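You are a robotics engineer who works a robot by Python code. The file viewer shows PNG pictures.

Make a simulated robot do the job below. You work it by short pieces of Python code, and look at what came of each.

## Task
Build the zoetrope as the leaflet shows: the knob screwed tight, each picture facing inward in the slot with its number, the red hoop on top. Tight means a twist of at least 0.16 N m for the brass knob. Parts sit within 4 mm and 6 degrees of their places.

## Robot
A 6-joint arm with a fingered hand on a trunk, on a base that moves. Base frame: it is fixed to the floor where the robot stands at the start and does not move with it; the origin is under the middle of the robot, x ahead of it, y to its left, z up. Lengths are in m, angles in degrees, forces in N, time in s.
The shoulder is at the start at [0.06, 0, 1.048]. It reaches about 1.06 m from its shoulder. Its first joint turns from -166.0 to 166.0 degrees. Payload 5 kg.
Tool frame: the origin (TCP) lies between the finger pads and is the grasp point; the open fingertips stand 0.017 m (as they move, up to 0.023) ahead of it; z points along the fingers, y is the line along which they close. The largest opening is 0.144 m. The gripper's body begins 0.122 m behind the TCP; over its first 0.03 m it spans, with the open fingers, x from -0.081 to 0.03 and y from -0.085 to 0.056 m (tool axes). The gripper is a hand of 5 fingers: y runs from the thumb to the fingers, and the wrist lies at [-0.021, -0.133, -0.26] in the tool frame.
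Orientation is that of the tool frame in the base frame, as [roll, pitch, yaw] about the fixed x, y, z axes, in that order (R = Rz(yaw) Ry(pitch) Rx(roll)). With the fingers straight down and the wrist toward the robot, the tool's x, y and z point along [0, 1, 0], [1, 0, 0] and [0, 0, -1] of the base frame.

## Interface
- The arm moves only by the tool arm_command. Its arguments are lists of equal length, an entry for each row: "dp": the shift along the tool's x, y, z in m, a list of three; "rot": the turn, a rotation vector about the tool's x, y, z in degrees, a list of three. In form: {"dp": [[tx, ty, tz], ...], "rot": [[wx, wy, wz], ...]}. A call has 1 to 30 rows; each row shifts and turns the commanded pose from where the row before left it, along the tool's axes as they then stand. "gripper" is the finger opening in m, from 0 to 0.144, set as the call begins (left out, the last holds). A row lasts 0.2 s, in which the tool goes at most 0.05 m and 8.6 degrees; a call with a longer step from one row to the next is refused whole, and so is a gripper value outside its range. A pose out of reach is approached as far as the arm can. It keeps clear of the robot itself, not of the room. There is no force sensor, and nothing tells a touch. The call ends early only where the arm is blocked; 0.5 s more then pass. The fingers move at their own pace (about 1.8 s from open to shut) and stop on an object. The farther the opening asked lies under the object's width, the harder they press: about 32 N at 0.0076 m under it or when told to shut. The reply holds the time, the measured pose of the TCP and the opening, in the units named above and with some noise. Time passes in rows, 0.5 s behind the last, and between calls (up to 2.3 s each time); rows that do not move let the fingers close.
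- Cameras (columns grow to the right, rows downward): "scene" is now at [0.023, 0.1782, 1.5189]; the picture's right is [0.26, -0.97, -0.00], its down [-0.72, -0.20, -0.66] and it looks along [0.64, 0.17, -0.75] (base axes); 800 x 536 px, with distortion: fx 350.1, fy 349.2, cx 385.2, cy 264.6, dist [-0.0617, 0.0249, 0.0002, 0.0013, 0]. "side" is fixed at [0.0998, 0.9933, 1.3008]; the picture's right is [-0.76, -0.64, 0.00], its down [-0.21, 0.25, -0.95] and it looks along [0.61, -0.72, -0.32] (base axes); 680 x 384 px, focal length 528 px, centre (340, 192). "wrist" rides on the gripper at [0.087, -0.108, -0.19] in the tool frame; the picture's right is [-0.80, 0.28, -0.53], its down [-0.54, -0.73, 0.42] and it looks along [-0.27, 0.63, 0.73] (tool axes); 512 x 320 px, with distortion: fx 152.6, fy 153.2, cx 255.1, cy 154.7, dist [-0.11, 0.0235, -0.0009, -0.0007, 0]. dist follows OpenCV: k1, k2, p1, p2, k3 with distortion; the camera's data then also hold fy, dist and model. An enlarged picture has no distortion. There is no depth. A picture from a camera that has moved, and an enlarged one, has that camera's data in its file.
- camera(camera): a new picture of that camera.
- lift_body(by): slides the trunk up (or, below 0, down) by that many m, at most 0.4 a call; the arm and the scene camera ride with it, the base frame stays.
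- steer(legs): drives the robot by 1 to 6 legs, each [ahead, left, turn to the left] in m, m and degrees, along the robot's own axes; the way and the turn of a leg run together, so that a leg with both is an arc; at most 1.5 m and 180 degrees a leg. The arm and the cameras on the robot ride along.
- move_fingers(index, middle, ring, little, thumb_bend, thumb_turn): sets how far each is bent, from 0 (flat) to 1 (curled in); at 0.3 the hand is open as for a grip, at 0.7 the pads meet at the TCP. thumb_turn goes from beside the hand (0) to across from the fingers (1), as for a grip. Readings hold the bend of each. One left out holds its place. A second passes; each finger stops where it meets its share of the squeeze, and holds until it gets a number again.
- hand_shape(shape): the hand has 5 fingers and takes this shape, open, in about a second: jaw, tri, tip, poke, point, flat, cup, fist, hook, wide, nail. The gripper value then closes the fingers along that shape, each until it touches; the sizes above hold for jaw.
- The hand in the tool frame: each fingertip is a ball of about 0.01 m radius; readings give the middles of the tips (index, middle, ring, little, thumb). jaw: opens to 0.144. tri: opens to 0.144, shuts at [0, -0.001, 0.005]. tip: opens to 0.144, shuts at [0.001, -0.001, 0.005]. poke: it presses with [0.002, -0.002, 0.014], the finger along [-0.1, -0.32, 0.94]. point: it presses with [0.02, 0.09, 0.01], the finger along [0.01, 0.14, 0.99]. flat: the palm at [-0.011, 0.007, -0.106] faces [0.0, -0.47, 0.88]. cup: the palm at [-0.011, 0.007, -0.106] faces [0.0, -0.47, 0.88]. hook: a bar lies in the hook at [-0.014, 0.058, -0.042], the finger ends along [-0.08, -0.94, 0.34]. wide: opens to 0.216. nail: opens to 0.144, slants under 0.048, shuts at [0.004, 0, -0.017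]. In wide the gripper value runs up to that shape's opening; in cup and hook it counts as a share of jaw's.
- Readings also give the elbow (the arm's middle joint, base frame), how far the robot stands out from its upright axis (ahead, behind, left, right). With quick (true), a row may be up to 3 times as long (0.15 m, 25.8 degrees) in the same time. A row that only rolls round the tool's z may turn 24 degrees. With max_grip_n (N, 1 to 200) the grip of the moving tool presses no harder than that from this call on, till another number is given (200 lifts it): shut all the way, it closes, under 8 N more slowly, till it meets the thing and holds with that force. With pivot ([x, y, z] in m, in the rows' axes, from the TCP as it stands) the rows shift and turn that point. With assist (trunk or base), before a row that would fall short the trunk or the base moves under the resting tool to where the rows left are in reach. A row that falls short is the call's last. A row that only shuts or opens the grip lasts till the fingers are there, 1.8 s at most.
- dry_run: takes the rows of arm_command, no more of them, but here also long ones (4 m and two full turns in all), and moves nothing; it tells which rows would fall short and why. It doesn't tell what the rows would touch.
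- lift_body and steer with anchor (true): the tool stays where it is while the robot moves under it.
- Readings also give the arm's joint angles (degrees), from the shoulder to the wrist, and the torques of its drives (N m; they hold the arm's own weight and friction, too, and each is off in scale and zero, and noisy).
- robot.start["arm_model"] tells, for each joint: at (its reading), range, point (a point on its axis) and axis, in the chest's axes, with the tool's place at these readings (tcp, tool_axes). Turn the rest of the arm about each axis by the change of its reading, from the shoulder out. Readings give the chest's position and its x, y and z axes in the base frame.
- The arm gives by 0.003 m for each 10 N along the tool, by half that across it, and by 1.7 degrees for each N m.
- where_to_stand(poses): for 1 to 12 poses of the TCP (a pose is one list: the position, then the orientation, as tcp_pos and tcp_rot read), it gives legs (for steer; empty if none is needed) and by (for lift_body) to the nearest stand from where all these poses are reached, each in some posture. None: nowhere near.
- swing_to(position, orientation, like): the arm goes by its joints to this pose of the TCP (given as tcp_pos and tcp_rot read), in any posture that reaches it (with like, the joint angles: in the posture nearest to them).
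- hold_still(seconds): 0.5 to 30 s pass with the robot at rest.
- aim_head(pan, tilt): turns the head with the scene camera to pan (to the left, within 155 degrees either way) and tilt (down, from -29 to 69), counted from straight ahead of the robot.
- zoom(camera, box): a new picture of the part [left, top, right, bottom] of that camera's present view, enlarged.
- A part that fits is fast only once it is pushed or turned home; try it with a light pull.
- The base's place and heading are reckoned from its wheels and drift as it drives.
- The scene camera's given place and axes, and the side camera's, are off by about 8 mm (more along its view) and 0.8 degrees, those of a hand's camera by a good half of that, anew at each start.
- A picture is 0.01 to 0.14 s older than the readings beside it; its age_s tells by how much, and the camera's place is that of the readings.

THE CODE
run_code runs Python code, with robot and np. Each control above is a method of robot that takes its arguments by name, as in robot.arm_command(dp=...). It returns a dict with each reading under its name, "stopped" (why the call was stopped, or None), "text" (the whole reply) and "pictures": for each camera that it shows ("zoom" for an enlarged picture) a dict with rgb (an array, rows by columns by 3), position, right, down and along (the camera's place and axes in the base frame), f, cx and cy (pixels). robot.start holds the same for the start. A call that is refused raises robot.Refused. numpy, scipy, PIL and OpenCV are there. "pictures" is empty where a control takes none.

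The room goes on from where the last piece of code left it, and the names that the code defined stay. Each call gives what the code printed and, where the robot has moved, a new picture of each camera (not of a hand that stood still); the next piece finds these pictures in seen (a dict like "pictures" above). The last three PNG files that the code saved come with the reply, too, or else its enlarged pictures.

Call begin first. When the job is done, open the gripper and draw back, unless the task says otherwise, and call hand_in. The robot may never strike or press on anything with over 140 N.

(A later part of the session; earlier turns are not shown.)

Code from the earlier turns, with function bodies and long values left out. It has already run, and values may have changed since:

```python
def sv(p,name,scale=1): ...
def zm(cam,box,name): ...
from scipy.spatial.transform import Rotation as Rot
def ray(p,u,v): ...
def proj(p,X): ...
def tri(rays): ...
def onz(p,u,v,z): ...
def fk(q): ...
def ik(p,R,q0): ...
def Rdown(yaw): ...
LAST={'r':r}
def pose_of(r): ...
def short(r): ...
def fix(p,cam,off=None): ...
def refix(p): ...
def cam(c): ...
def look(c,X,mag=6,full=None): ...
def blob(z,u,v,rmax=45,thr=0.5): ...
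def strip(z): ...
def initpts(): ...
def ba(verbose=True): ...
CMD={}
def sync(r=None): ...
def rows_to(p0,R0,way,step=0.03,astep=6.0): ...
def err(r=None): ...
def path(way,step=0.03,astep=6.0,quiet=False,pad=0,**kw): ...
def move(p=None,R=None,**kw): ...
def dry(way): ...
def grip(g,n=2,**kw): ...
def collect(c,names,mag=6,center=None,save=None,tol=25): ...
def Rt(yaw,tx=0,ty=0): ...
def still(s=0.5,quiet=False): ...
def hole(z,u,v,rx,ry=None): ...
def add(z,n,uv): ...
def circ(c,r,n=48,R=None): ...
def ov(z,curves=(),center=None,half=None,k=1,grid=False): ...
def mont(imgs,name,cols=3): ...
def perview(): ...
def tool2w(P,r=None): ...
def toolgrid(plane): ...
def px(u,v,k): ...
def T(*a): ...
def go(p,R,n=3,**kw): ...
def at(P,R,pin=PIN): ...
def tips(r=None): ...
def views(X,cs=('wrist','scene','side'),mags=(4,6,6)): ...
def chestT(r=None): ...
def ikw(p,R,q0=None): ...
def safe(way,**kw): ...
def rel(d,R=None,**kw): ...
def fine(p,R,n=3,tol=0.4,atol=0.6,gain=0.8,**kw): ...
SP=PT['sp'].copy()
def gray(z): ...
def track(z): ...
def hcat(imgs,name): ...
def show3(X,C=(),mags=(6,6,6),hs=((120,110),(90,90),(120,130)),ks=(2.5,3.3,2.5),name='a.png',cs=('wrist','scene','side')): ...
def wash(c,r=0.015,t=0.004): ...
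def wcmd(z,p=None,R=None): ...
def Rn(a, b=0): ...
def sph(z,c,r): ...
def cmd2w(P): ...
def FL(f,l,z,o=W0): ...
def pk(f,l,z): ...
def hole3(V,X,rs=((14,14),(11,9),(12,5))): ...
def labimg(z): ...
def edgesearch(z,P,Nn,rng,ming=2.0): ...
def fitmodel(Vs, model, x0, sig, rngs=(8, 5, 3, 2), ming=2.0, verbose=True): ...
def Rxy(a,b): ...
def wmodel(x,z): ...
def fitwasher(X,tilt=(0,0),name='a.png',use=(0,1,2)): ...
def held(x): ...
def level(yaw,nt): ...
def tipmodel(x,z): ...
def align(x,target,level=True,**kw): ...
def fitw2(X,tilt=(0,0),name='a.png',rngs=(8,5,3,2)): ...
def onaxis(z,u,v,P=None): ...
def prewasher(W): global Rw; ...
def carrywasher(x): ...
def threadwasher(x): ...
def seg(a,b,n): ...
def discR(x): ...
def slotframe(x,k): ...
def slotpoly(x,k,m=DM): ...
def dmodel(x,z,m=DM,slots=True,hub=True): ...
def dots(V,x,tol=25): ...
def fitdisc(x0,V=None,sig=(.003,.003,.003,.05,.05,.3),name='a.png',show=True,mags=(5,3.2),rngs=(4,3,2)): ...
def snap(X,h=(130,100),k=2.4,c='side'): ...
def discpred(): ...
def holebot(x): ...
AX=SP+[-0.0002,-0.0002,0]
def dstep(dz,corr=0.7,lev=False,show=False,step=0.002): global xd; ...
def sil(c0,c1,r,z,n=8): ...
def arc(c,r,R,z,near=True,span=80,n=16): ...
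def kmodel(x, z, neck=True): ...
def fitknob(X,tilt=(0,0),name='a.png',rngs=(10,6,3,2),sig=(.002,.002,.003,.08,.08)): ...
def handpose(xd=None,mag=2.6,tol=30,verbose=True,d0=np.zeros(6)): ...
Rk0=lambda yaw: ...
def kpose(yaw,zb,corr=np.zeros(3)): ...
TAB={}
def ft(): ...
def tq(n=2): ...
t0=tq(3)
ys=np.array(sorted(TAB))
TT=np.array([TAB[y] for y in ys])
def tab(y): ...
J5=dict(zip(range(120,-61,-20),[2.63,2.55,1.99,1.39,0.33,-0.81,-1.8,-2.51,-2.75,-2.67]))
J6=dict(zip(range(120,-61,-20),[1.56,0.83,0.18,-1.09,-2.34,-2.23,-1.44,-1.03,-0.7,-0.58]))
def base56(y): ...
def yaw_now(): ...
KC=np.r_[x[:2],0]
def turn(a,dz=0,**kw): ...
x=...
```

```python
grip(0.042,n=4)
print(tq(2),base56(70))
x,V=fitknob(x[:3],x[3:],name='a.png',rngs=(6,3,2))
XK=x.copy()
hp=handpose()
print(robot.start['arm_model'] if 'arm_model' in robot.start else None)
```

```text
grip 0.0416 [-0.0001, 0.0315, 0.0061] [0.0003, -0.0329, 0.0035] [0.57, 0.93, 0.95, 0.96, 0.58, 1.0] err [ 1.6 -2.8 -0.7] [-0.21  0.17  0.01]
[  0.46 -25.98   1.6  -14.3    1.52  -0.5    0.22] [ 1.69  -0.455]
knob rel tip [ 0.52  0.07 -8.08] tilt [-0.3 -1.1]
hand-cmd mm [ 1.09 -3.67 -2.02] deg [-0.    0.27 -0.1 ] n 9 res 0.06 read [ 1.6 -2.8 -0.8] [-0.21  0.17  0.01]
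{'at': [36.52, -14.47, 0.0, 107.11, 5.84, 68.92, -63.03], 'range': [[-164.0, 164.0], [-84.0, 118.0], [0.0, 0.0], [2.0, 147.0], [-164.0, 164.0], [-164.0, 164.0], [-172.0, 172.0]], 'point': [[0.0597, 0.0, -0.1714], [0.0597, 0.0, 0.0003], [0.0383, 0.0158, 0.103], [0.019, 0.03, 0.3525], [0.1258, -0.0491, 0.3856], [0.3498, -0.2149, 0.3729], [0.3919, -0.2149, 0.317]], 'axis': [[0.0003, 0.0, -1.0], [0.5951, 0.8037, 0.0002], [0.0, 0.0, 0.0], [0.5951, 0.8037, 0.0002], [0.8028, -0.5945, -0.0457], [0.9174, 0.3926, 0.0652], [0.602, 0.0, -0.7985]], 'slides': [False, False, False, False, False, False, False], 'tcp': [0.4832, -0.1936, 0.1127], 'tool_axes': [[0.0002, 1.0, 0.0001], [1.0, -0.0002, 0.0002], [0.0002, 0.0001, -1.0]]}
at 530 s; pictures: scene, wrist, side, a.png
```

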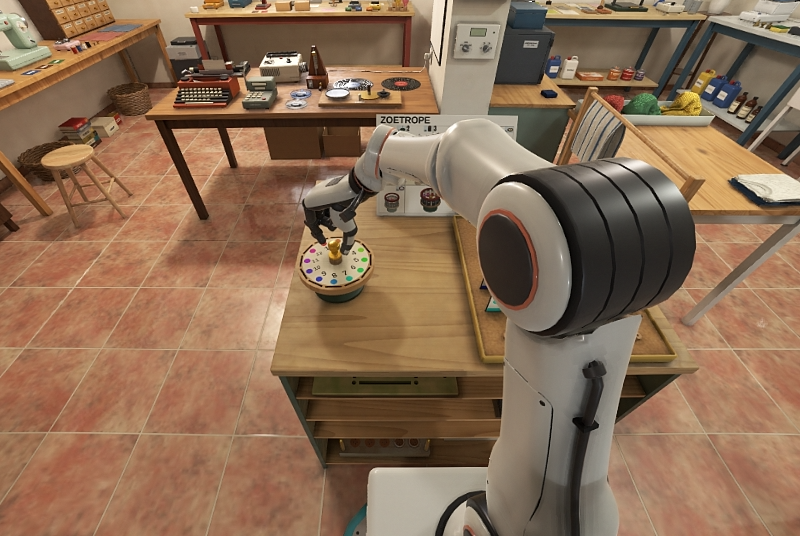

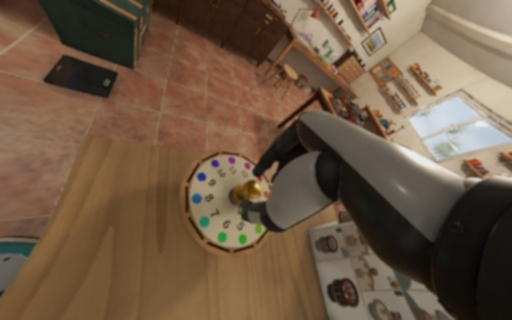

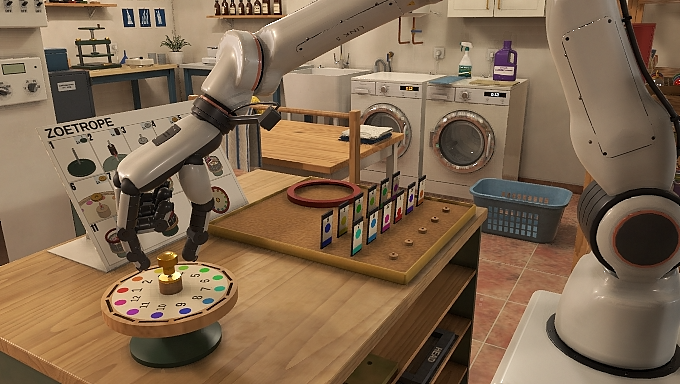

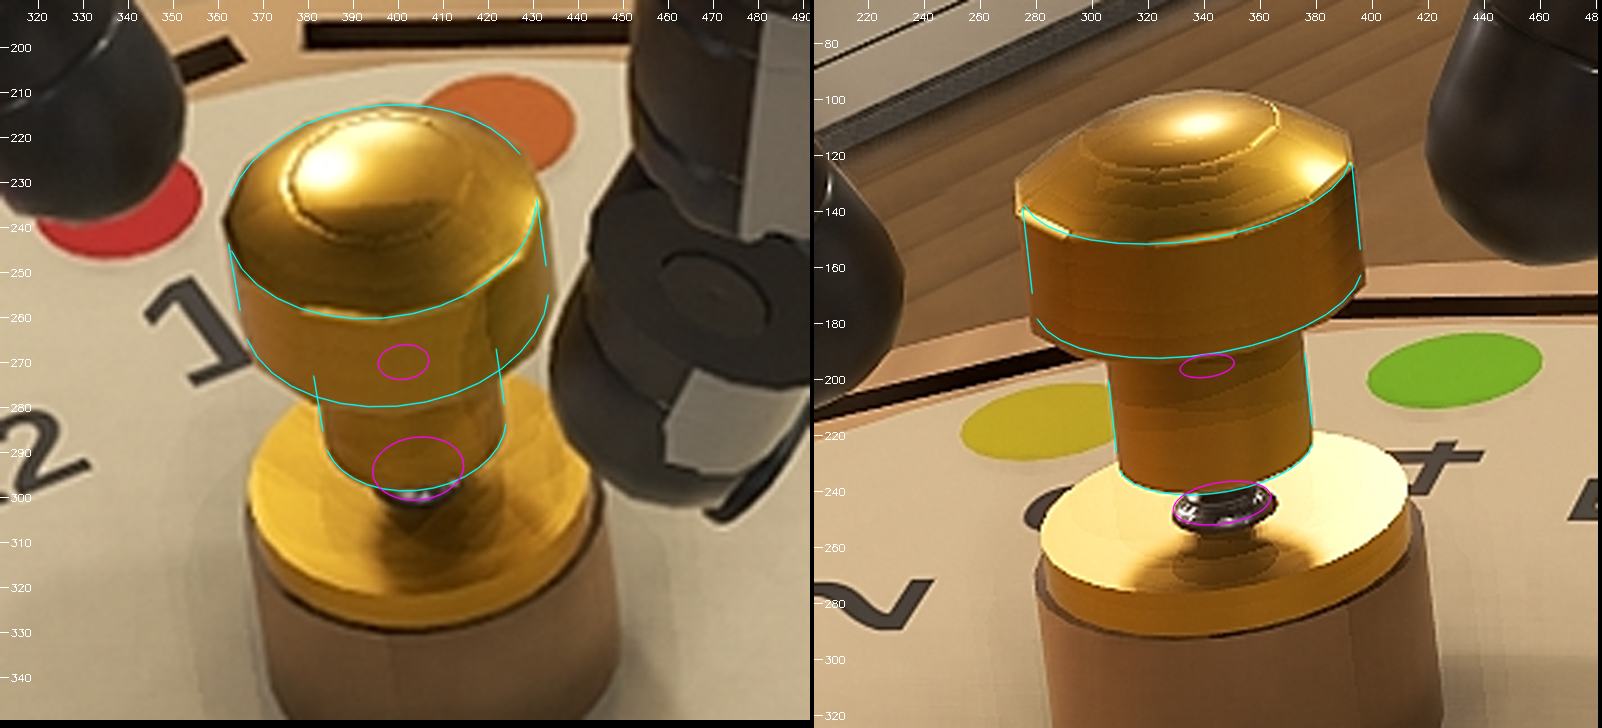

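```python
AM=robot.start['arm_model']
def jac(r,P):
    q=np.radians(np.array(r['joint angles'])-np.array(AM['at'])); C=np.array(r['chest axes']).T; c0=np.array(r['chest position'])
    R=np.eye(3); t=np.zeros(3); J=[]
    for i in range(7):
        a=np.array(AM['axis'][i]); p=np.array(AM['point'][i])
        if np.linalg.norm(a)<0.5: continue
        a=a/np.linalg.norm(a); aw=C@(R@a); pw=c0+C@(R@p+t)
        J.append(np.r_[np.cross(aw,P-pw),aw])
        Ri=Rot.from_rotvec(a*q[i]).as_matrix(); t=R@(p-Ri@p)+t; R=R@Ri
    return np.array(J)  # 6 x 6 (rows joints)
IDX=[0,1,3,4,5,6]; TSIG=np.array([.25,.5,.3,.08,.08,.035])
def wrench(dt,r,P,mz=True):
    J=jac(r,P); A=J[:,[0,1,2,5]] if mz else J[:,:3]
    w=np.linalg.lstsq(A/TSIG[:,None],np.array(dt)[IDX]/TSIG,rcond=None)[0]; return w   # force exerted BY the hand
PC=np.array([0,-0.0007,0.005])
KZ=XK[2]; KC=np.r_[XK[:2],0]
COR={}
def gpose(y,zb,cor=None):
    R=Rt(y,-2.5); c=np.zeros(3) if cor is None else cor(y)
    return (np.r_[KC[:2],zb+0.021]-R@PC-tab(y)+c,R)
print((gpose(70,KZ)[0]-CMD['p'])*1000)
safe([gpose(y,KZ) for y in range(70,126,5)],astep=8,quiet=True)
YS=list(range(120,-61,-20)); BASE={}; HP={}
y0=125
for y in YS:
    path([gpose(v,KZ) for v in range(y0-5,y-1,-5)],astep=5.1,quiet=True); y0=y
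    BASE[y]=tq(3); h=handpose(verbose=False)
    if h is not None:
        HP[y]=h[0]+h[1]@PC-np.r_[KC[:2],KZ+0.021]
    print(y,BASE[y],(HP.get(y,np.zeros(3))*1000).round(1),((np.array(LAST['r']['tcp_pos'])+CMD['R']@PC-np.r_[KC[:2],KZ+0.021])*1000).round(1))
```

```text
[ 1.35582324 -1.3035128  -2.49501335]
120 [  0.42 -32.08   1.4  -12.91   2.41   1.58   0.21] [ 0.3 -1.7 -0.1] [-0.3  0.4  1.6]
100 [  0.39 -29.48   1.43 -13.54   2.31   0.93   0.19] [ 0.  -1.4 -0.5] [-0.   0.7  1.2]
80 [  0.37 -27.41   1.54 -13.92   1.94   0.16   0.2 ] [ 0.6 -0.8 -0.3] [0.8 1.3 0.9]
60 [  0.37 -25.58   1.45 -14.53   1.25  -0.87   0.21] [ 0.1 -0.4 -0.4] [0.6 1.4 0.9]
40 [  0.34 -24.21   1.5  -14.84   0.27  -2.17   0.2 ] [-0.   0.1 -0.9] [0.8 1.4 0.4]
20 [  0.46 -24.02   1.48 -14.69  -0.76  -2.07   0.19] [ 0.1 -0.5 -0.1] [ 1.4 -0.4  1.7]
0 [  0.42 -24.92   1.42 -14.1   -1.64  -1.37   0.2 ] [-0.6 -0.1 -0.2] [1.3 0.1 1.9]
-20 [  0.41 -26.48   1.45 -13.4   -2.25  -0.9    0.21] [-0.3  0.2 -0.3] [ 1.3 -0.   1.8]
-40 [  0.36 -28.56   1.4  -12.93  -2.51  -0.63   0.2 ] [ 0.2  0.1 -0.2] [-0.1 -1.5  2.1]
-60 [  0.31 -31.09   1.48 -12.45  -2.44  -0.52   0.21] [ 0.3  0.5 -0.3] [-0.4 -1.3 -0.1]
at 560 s; pictures: scene, wrist, side, 1219_zoom.png, 1225_zoom.png, 1231_zoom.png
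```

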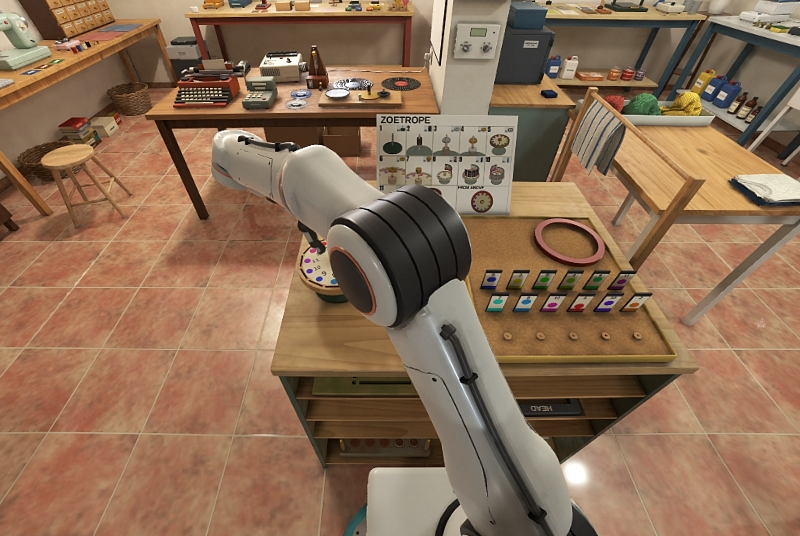

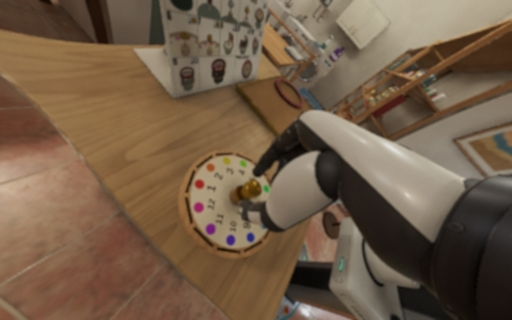

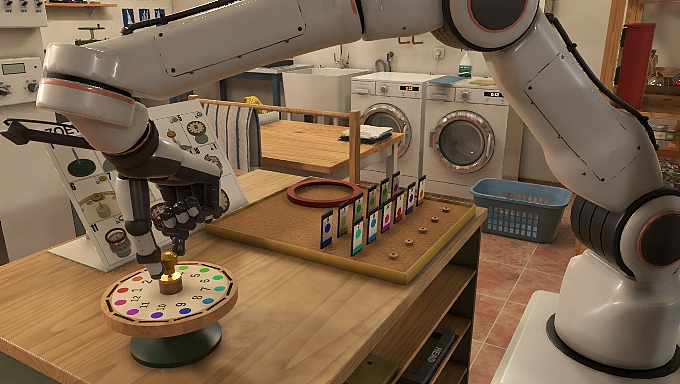

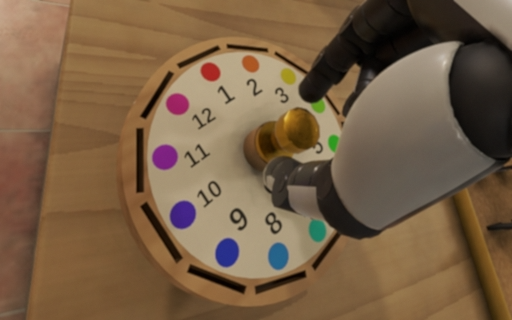

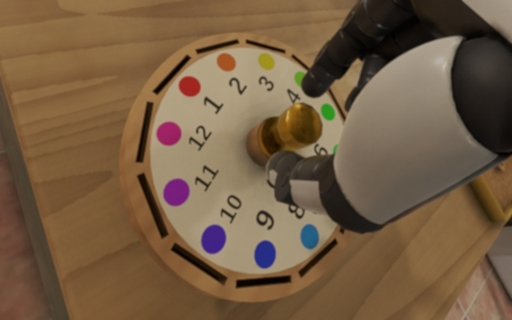

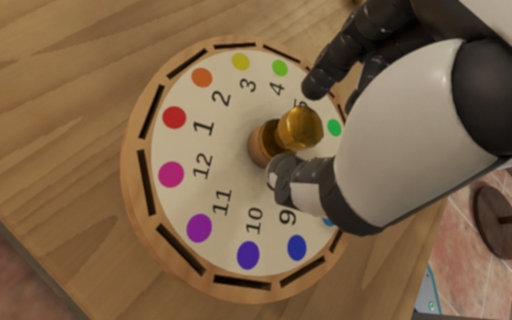

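```python
CT={y:-HP[y]*np.array([1,1,0])*0.8 for y in YS}
def cor(y):
    k=sorted(CT); return np.array([np.interp(y,k,[CT[v][i] for v in k]) for i in range(3)])
def back(zb,y_from=-60):
    path([gpose(y,zb,cor) for y in np.linspace(y_from,125,24)[1:]],astep=8.4,quiet=True)
    path([gpose(120,zb,cor)],astep=5.1,quiet=True,pad=1)
def W(y,n=1):
    t=tq(n); r=LAST['r']; return wrench(t-BASE[y],r,CMD['p']+CMD['R']@PC)
back(KZ)
print(W(120,2).round(2))
grip(0.0,n=4,max_grip_n=5)
print(W(120,2).round(2))
def stroke(zb,pitch=0.001,learn=0.5,ys=YS,verbose=True,tmax=0.1):
    off=np.zeros(3); out=[]
    y0=ys[0]
    for y in ys[1:]:
        path([(gpose(v,zb-pitch*(120-v)/360,cor)[0]+off,gpose(v,0)[1]) for v in range(y0-5,y-1,-5)],astep=5.1,quiet=True); y0=y
        w=W(y); out.append(w)
        d=-np.clip(w[:3]/4000,-0.001,0.001)*learn*np.array([1,1,0]); off=off+d; CT[y]=CT[y]+off*0.7
        if verbose: print(y,w.round(2),(off*1000).round(1),LAST['r']['finger_gap'])
        if abs(w[3])>tmax or np.linalg.norm(w[:2])>6: print('stop at',y); break
    return np.array(out),y
o,yend=stroke(KZ)
grip(0.042,n=3)
```

```text
[ 0.13  0.18 -0.18  0.02]
grip 0.0211 [0.0009, 0.0193, 0.0065] [0.0003, -0.0255, 0.0037] [0.64, 0.99, 1.0, 1.0, 0.62, 1.0] err [ 2.4 -0.8 -0.9] [-0.41  0.11  0.  ]
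[ 0.3  -0.99  0.27  0.01]
100 [-2.09 -1.02 -0.93  0.03] [0.3 0.1 0. ] 0.0207
80 [-2.38 -0.96 -0.65 -0.02] [0.6 0.2 0. ] 0.0223
60 [-0.25  0.2  -0.92  0.03] [0.6 0.2 0. ] 0.0224
40 [-0.38 -0.3  -0.36 -0.01] [0.6 0.3 0. ] 0.0224
20 [-1.65  1.28  0.38 -0.02] [0.8 0.1 0. ] 0.0223
0 [ 0.21  0.94  0.07 -0.03] [ 0.8 -0.   0. ] 0.0219
-20 [0.27 0.01 0.38 0.01] [ 0.8 -0.   0. ] 0.0229
-40 [0.73 0.78 0.06 0.  ] [ 0.7 -0.1  0. ] 0.0233
-60 [ 2.33  0.47 -0.24  0.02] [ 0.4 -0.2  0. ] 0.0233
grip 0.0409 [0.0006, 0.0324, 0.0053] [0.0003, -0.031, 0.0051] [0.57, 0.94, 0.95, 0.96, 0.58, 1.0] err [ 2.6 -1.1 -1.7] [-0.24  0.21  0.1 ]
at 587 s; pictures: scene, wrist, side
```

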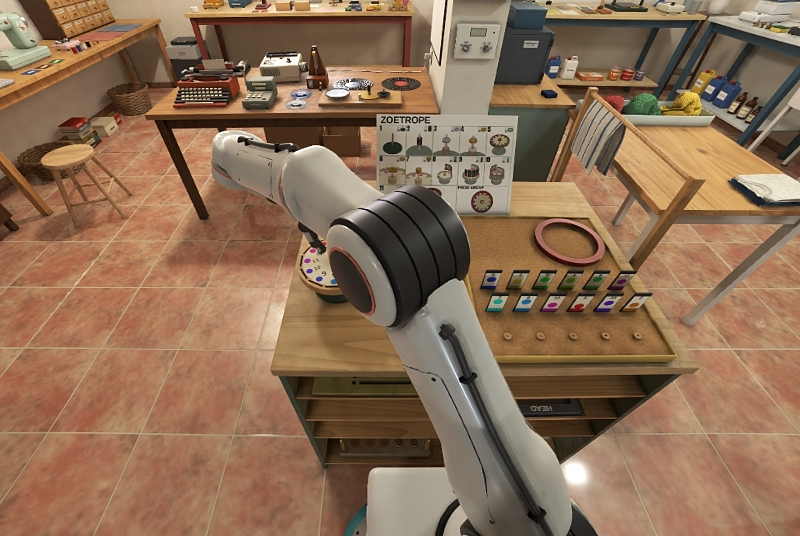

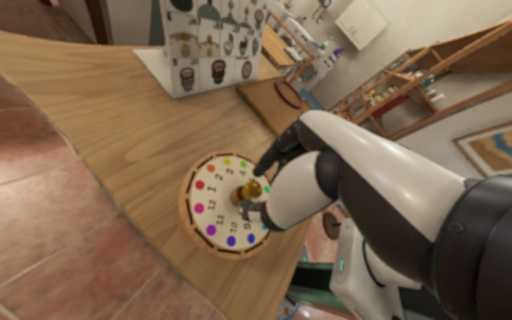

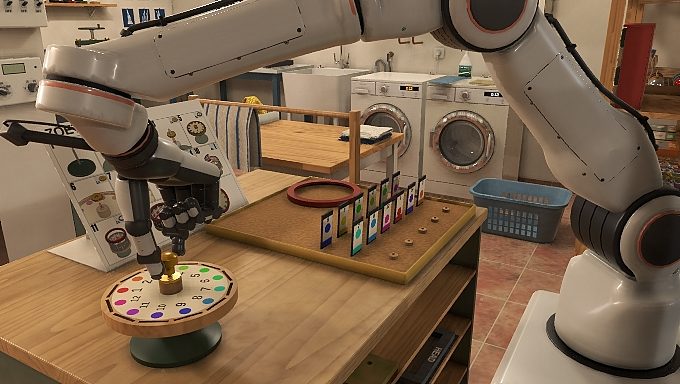

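```python
def back2(zb,y_from=-60,name='a.png'):
    global XK
    path([gpose(y,zb,cor) for y in np.linspace(y_from,70,17)[1:]],astep=8.4,quiet=True,pad=1)
    XK,V=fitknob(XK[:3]-[0,0,0.0005],XK[3:],name=name,rngs=(6,3,2))
    path([gpose(y,XK[2],cor) for y in np.linspace(70,125,8)[1:]],astep=8.4,quiet=True)
    path([gpose(120,XK[2],cor)],astep=5.1,quiet=True,pad=1)
back2(KZ)
```

```text
knob rel tip [ 0.52  0.08 -8.5 ] tilt [-0.3 -1.6]
at 593 s; pictures: scene, wrist, side, a.png
```

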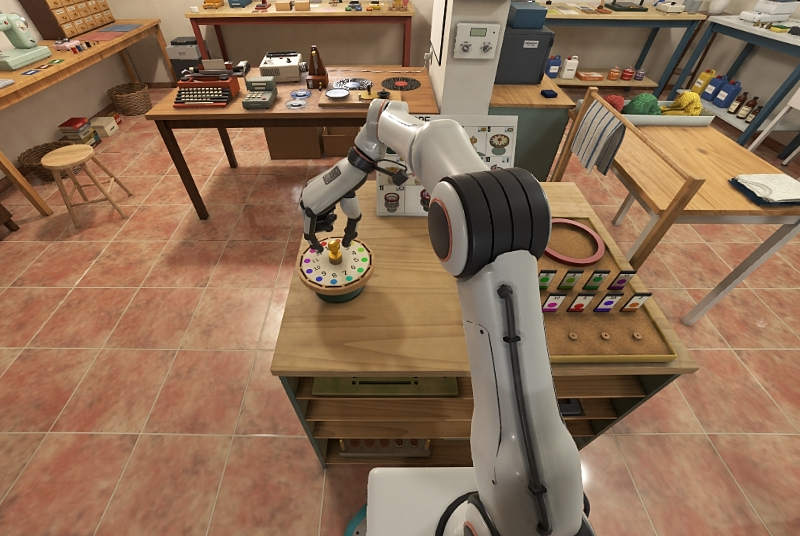

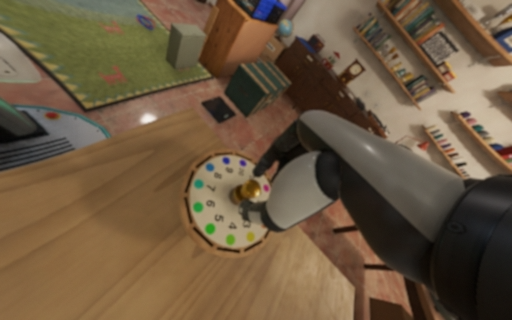

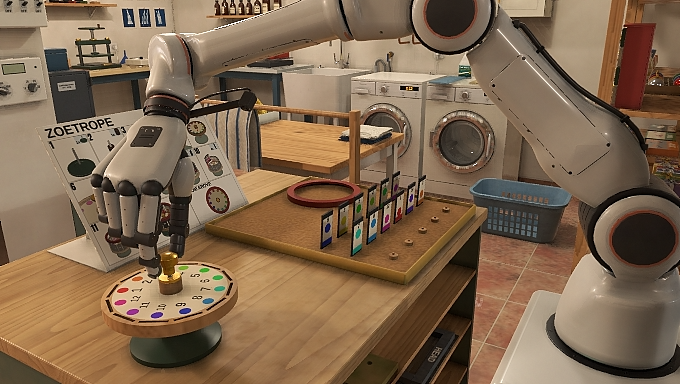

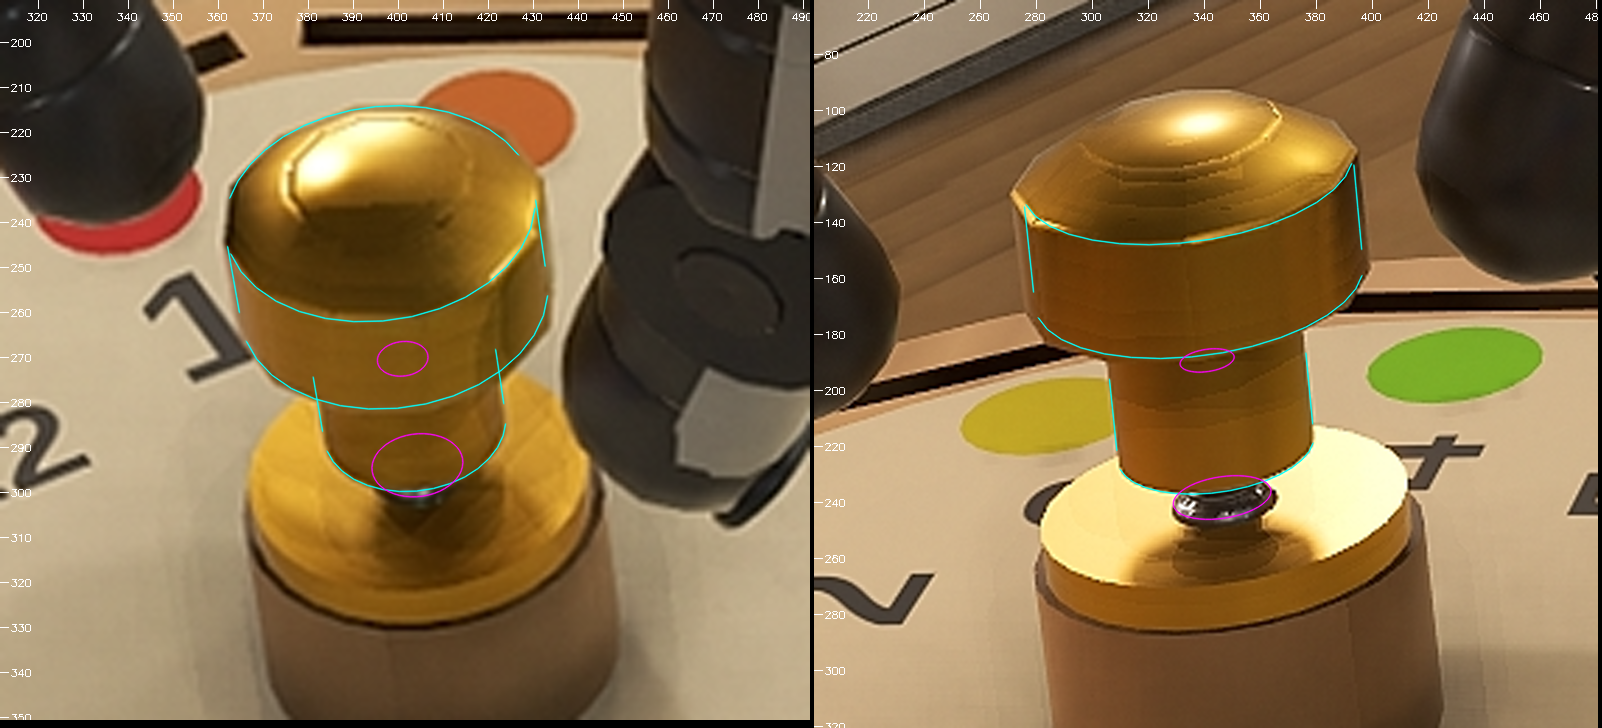

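```python
for s in range(4):
    zb=XK[2]
    grip(0.0,n=3,max_grip_n=5)
    o,yend=stroke(zb,verbose=False)
    print('stroke',s,'maxF',np.linalg.norm(o[:,:2],axis=1).max().round(1),'Fz',o[:,2].round(1),'Mz',o[:,3].round(2),'gap',LAST['r']['finger_gap'])
    robot.arm_command(dp=[[0,0,0]]*3,rot=[[0,0,0]]*3,gripper=0.042)
    back2(zb,yend)
    if yend!=-60: break
```

```text
grip 0.0217 [0.0012, 0.019, 0.0053] [0.0005, -0.0251, 0.0041] [0.64, 0.99, 1.0, 1.0, 0.63, 1.0] err [ 1.  -1.3 -0.3] [-0.56  0.37 -0.3 ]
stroke 0 maxF 3.2 Fz [-0.4 -0.5 -1.2 -0.4 -0.5  0.1  0.7 -0.1 -0.2] Mz [ 0.01 -0.03 -0.02 -0.06 -0.09 -0.05 -0.06  0.01  0.02] gap 0.0225
knob rel tip [ 0.48  0.14 -8.97] tilt [-0.3 -1.8]
grip 0.023 [0.0011, 0.0208, 0.0058] [0.0005, -0.0252, 0.0037] [0.64, 0.97, 0.99, 1.0, 0.63, 1.0] err [ 2.5 -0.3 -0.2] [-0.41  0.11 -0.3 ]
stroke 1 maxF 3.4 Fz [-1.5 -2.2 -0.7 -2.1 -2.5 -1.5 -1.8 -1.3 -2. ] Mz [ 0.04 -0.04 -0.01 -0.07 -0.06 -0.01  0.   -0.02  0.03] gap 0.0227
knob rel tip [ 0.67  0.1  -9.54] tilt [ 0.1 -2.2]
grip 0.0218 [0.0006, 0.0194, 0.0057] [-0.0002, -0.0243, 0.0042] [0.64, 0.99, 1.0, 1.0, 0.63, 1.0] err [ 1.5 -1.5 -2.4] [-0.89 -0.05 -0.3 ]
stroke 2 maxF 2.8 Fz [-0.8 -0.6 -1.3 -1.  -0.3 -0.8  0.7 -1.6 -1.6] Mz [ 0.03  0.04 -0.07 -0.05 -0.05  0.01 -0.01 -0.08  0.01] gap 0.0224
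knob rel tip [  0.69   0.09 -10.07] tilt [-0.  -1.4]
grip 0.0222 [0.0008, 0.0189, 0.0063] [0.0006, -0.0255, 0.0043] [0.64, 0.99, 1.0, 1.0, 0.63, 1.0] err [ 2.  -1.4 -3.8] [-0.77  0.14 -0.6 ]
stroke 3 maxF 3.1 Fz [ 1.8  1.7 -0.5  0.1 -0.8  0.7  0.3 -0.3  0.3] Mz [-0.05 -0.01 -0.02 -0.01  0.02 -0.06 -0.   -0.02 -0.02] gap 0.0224
knob rel tip [  0.61   0.12 -10.49] tilt [-0.1 -1.8]
at 697 s; pictures: scene, wrist, side, a.png
```

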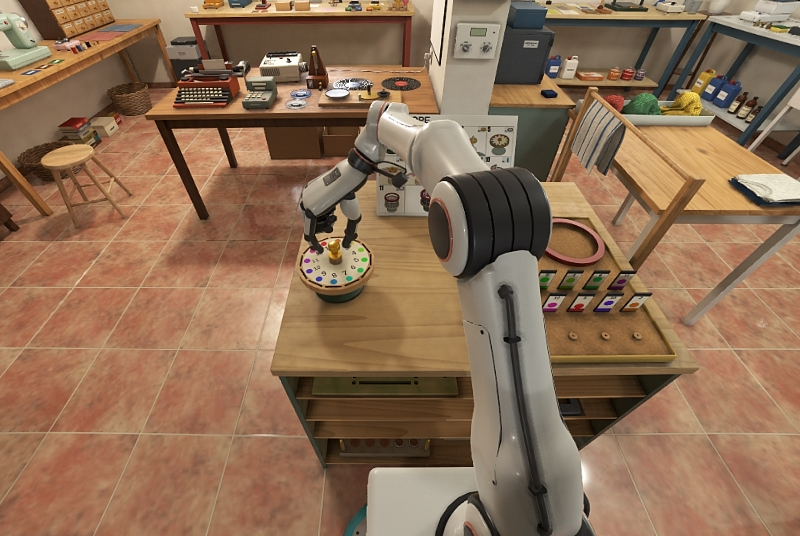

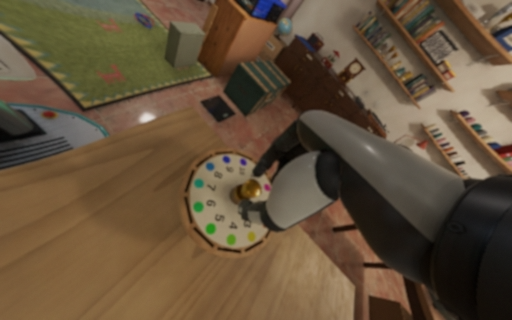

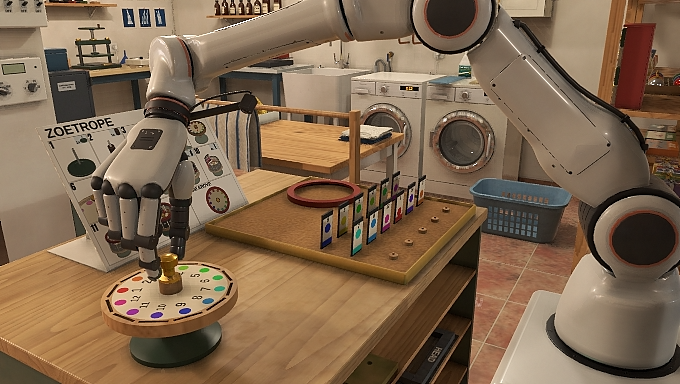

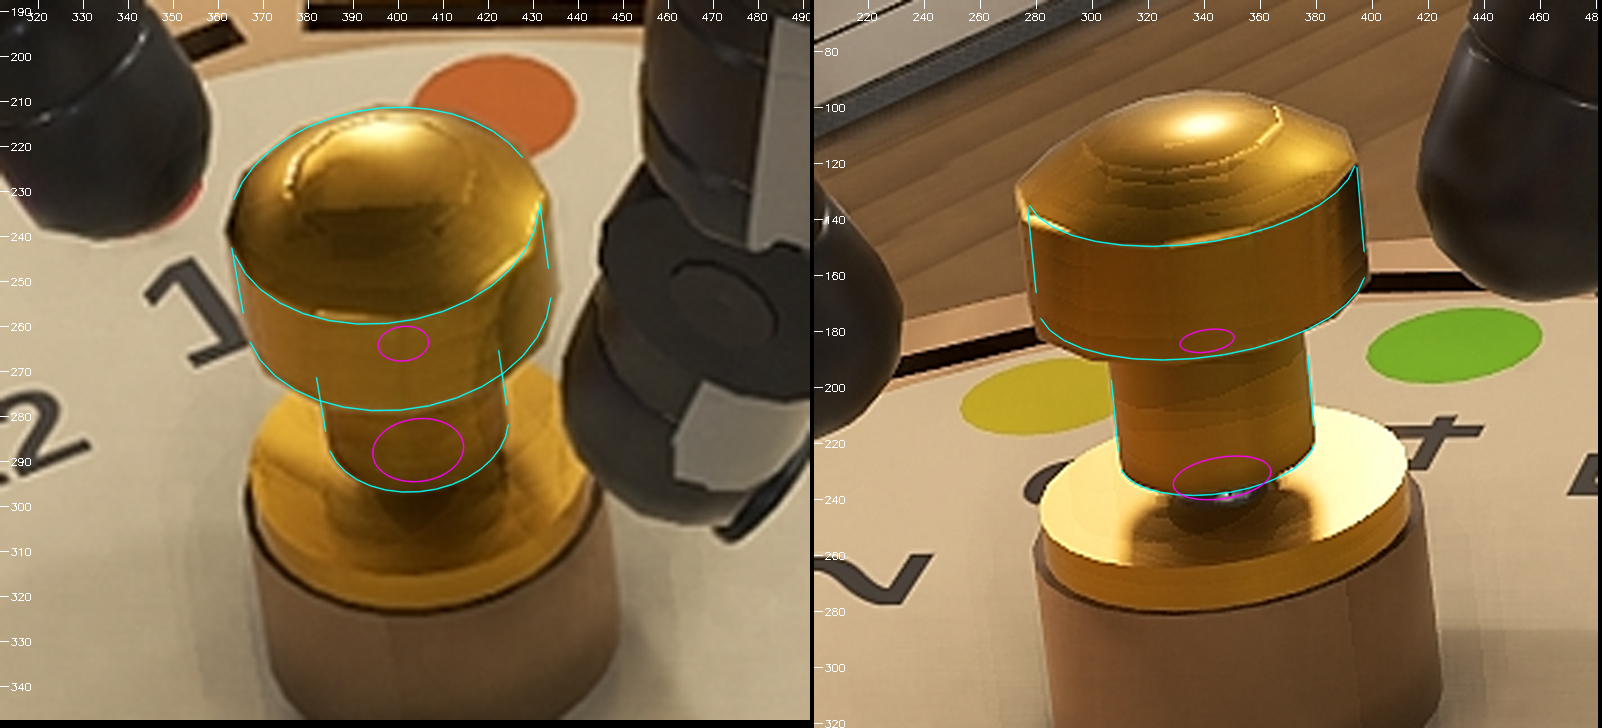

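```python
for s in range(4):
    zb=XK[2]
    grip(0.0,n=3,max_grip_n=5)
    o,yend=stroke(zb,verbose=False,tmax=0.13)
    print('stroke',s,'maxF',np.linalg.norm(o[:,:2],axis=1).max().round(1),'Fz',o[:,2].round(1),'Mz',o[:,3].round(2),'gap',LAST['r']['finger_gap'])
    robot.arm_command(dp=[[0,0,0]]*3,rot=[[0,0,0]]*3,gripper=0.042)
    if yend>70: break
    back2(zb,yend)
    if yend!=-60: break
```

```text
grip 0.0191 [0.001, 0.019, 0.0057] [-0.0005, -0.0256, 0.0043] [0.64, 0.99, 1.0, 1.0, 0.63, 1.0] err [ 2.2 -1.5 -1.9] [-0.82  0.22 -0.7 ]
stroke 0 maxF 2.5 Fz [-0.4 -0.7 -1.2 -0.   0.3  0.2  0.3 -0.1  0.1] Mz [ 0.01  0.   -0.07 -0.01  0.01 -0.    0.02 -0.03 -0.03] gap 0.0231
knob rel tip [  0.53   0.18 -10.92] tilt [-0.1 -1.8]
grip 0.0246 [0.0006, 0.0195, 0.0063] [0.0001, -0.0264, 0.0039] [0.64, 0.99, 1.0, 1.0, 0.62, 1.0] err [ 2.1 -0.9 -3.2] [-0.76 -0.08 -0.8 ]
stroke 1 maxF 3.0 Fz [-0.1 -0.7 -1.2 -0.4 -0.4 -0.3 -1.6 -0.5 -0.2] Mz [-0.04 -0.03  0.01  0.01 -0.04 -0.06 -0.01 -0.04 -0.01] gap 0.0219
knob rel tip [  0.68   0.13 -11.45] tilt [ 0. -2.]
grip 0.0214 [0.001, 0.0189, 0.006] [0.0002, -0.0256, 0.0029] [0.64, 0.98, 1.0, 1.0, 0.63, 1.0] err [ 3.3 -1.2 -3.4] [-0.93 -0.18 -0.8 ]
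stroke 2 maxF 2.3 Fz [ 0.2 -0.6 -1.1 -0.  -0.6  0.4  0.3  0.1 -0.1] Mz [ 0.02 -0.02  0.01  0.02 -0.03 -0.11 -0.04 -0.06 -0.02] gap 0.0216
knob rel tip [  0.64   0.2  -11.86] tilt [-0.1 -2.1]
grip 0.0244 [0.001, 0.0201, 0.0059] [0.0004, -0.0255, 0.0043] [0.64, 0.98, 1.0, 1.0, 0.63, 1.0] err [ 3.2 -0.9 -3.9] [-1.15 -0.19 -1.1 ]
stop at 20
stroke 3 maxF 2.5 Fz [ 0.  -0.8  0.5 -0.7 -0.1] Mz [-0.03 -0.05 -0.07 -0.1  -0.14] gap 0.0245
knob rel tip [  0.61   0.2  -11.88] tilt [-0.3 -1.8]
at 791 s; pictures: scene, wrist, side, a.png
```

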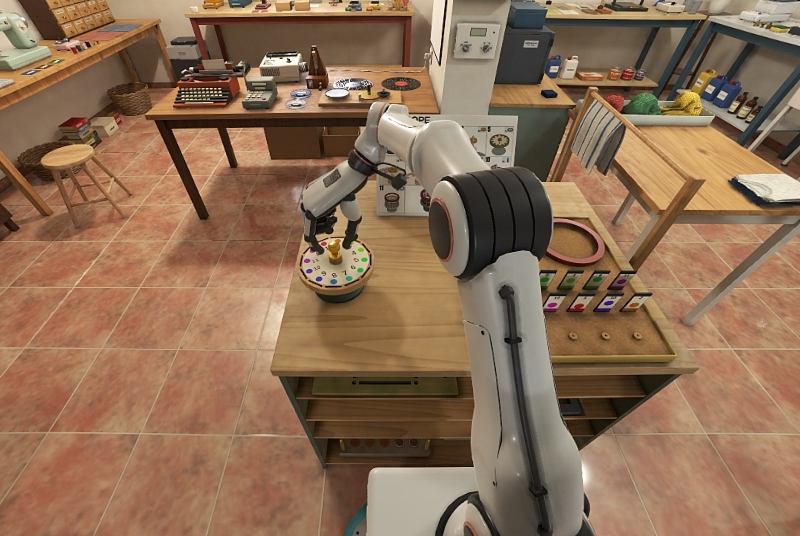

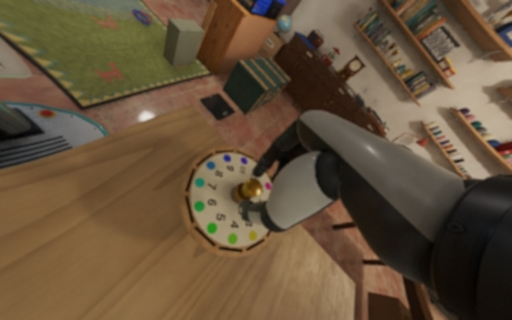

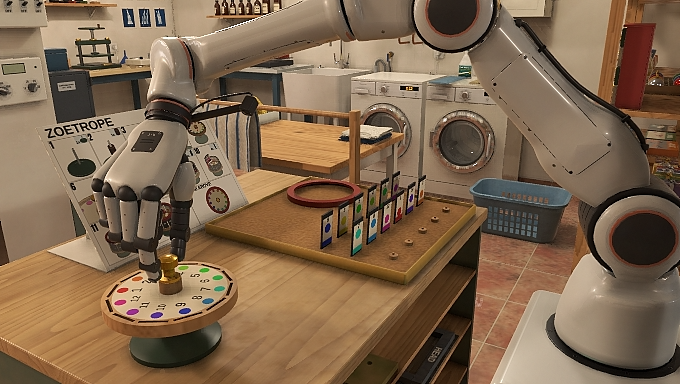

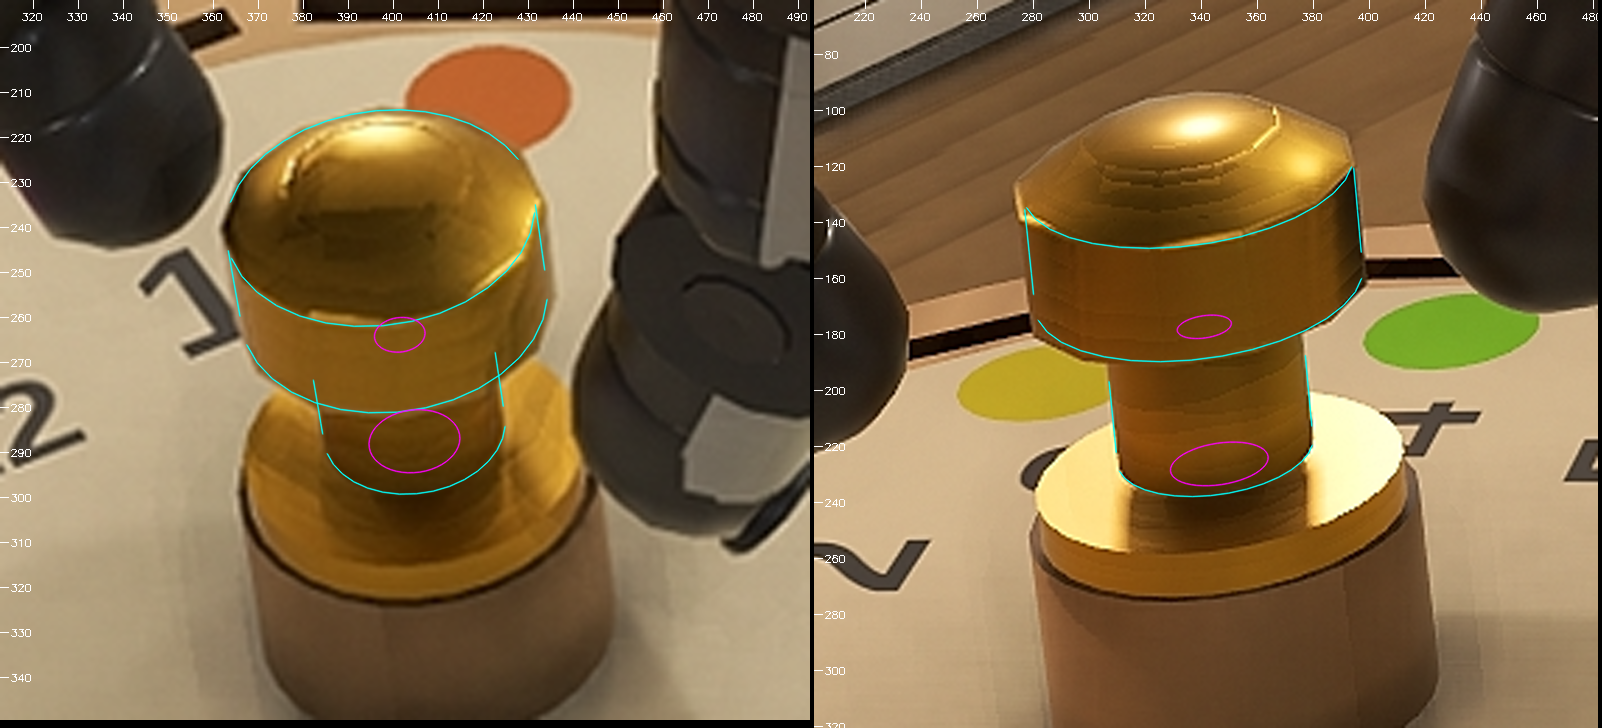

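```python
print(LAST['r']['text'][:1500])
h=handpose(); print('then',((HP[120]+tab(120))*1000).round(1), 'CT',{k:(v*1000).round(1).tolist() for k,v in CT.items()})
```

```text
time: 791.2
tcp_pos: [0.7246, 0.6428, 0.9739]
tcp_rot: [178.5, -0.4, -151.3]
finger_gap: 0.0428
shape: tip
bend: [0.57, 0.93, 0.95, 0.96, 0.58, 1.0]
fingertips: [[0.0001, 0.0305, 0.0059], [-0.0114, -0.0061, -0.0669], [-0.0347, -0.0095, -0.0789], [-0.0505, -0.012, -0.0877], [-0.0001, -0.0313, 0.0041]]
joint angles: [-13.7, 36.5, 0.0, 70.0, 9.7, 96.4, -133.2]
joint torques: [0.2, -31.57, 1.51, -12.93, 2.31, 1.49, 0.19]
elbow: [0.4405, 0.3677, 1.3095]
joints allow a turn about the tool's z of: [70.0, -30.0]
trunk travel left (down, up): [-0.457, 0.133]
robot x, y, heading: [0.1598, 0.2549, 10.1]
stands out: [0.755, 0.319, 0.344, 0.319]
chest position: [0.1612, 0.2599, 1.0479]
chest axes: [[0.9844, 0.1761, -0.0014], [-0.1761, 0.9844, -0.001], [0.0012, 0.0013, 1.0]]
head pan, tilt: [0.0, 45.0]
hand-cmd mm [ 3.12 -3.59 -5.2 ] deg [-0.72  0.2  -1.36] n 9 res 0.05 read [ 2.3 -1.6 -3. ] [-1.07 -0.14 -1.3 ]
then [ 2.  -4.2 -1.7] CT {120: [-0.2, 1.4, 0.0], 100: [0.2, 1.0, 0.0], 80: [0.3, 0.3, 0.0], 60: [0.9, -0.9, 0.0], 40: [0.7, -1.6, 0.0], 20: [0.6, -2.0, 0.0], 0: [0.3, -2.4, 0.0], -20: [-0.7, -2.7, 0.0], -40: [-1.9, -2.6, 0.0], -60: [-3.1, -2.7, 0.0]}
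at 791 s; pictures: 1479_zoom.png
```

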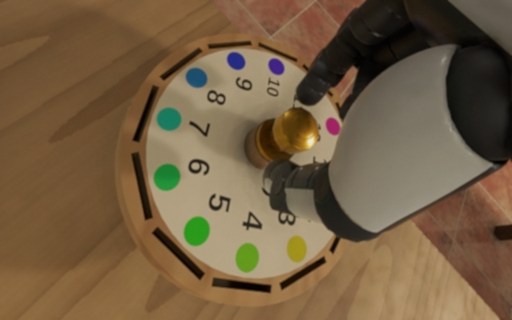

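```python
INT={}
def path(way,step=0.03,astep=6.0,quiet=False,pad=0,**kw):
    way=[(np.array(p,float),R) for p,R in way]
    dp0,ro0=rows_to(CMD['p'],CMD['R'],way,step,astep)
    p,R=CMD['p'].copy(),CMD['R'].copy()
    pi,Ri=p+INT.get('dp',np.zeros(3)),INT.get('dR',np.eye(3))@R
    dp=[];ro=[]
    for d,w in zip(dp0,ro0):
        p=p+R@np.array(d); R=R@Rot.from_rotvec(np.radians(w)).as_matrix()
        d1=np.round(Ri.T@(p-pi),4); w1=np.round(np.degrees(Rot.from_matrix(Ri.T@R).as_rotvec()),1)
        pi=pi+Ri@d1; Ri=Ri@Rot.from_rotvec(np.radians(w1)).as_matrix()
        dp.append(d1.tolist()); ro.append(w1.tolist())
    dp+= [[0,0,0]]*pad; ro+=[[0,0,0]]*pad
    for i in range(0,len(dp),30):
        r=robot.arm_command(dp=dp[i:i+30],rot=ro[i:i+30],**kw); LAST['r']=r
        if r['stopped']:
            print('STOPPED',r['text']); CMD['p'],CMD['R']=pose_of(r); INT.clear(); raise RuntimeError('stopped')
    CMD['p'],CMD['R']=way[-1]
    INT['dp']=pi-CMD['p']; INT['dR']=Rot.from_matrix(Ri@CMD['R'].T).as_matrix()
    if not quiet: print(short(r),'err',*err(r))
    return r
CMD['p']=CMD['p']+np.array([0.0011,0.0006,-0.0035]); CMD['R']=Rot.from_rotvec(np.radians([-0.7,-0.1,-1.3])).as_matrix()@CMD['R']
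KC=np.r_[XK[:2],0]; ZS=XK[2]
path([gpose(y,ZS) for y in range(120,79,-5)],astep=5.1,quiet=True,pad=1)
print(tq(3),BASE[80],*err())
h=handpose(); print('pinch centre rel target',((h[0]+h[1]@PC-np.r_[KC[:2],ZS+0.021])*1000).round(1))
V=show3(np.r_[KC[:2],ZS+0.02],name='a.png')
```

```text
[  0.45 -27.23   1.47 -14.01   1.9    0.16   0.21] [  0.37 -27.41   1.54 -13.92   1.94   0.16   0.2 ] [ 1.7 -1.8 -0.2] [ 0.06 -0.21  0.  ]
hand-cmd mm [ 1.11 -4.31 -1.96] deg [ 0.09 -0.08 -0.17] n 9 res 0.05 read [ 1.7 -1.8 -0.2] [ 0.06 -0.21  0.  ]
pinch centre rel target [-0.1 -1.7 -0.8]
at 795 s; pictures: scene, wrist, side, a.png
```

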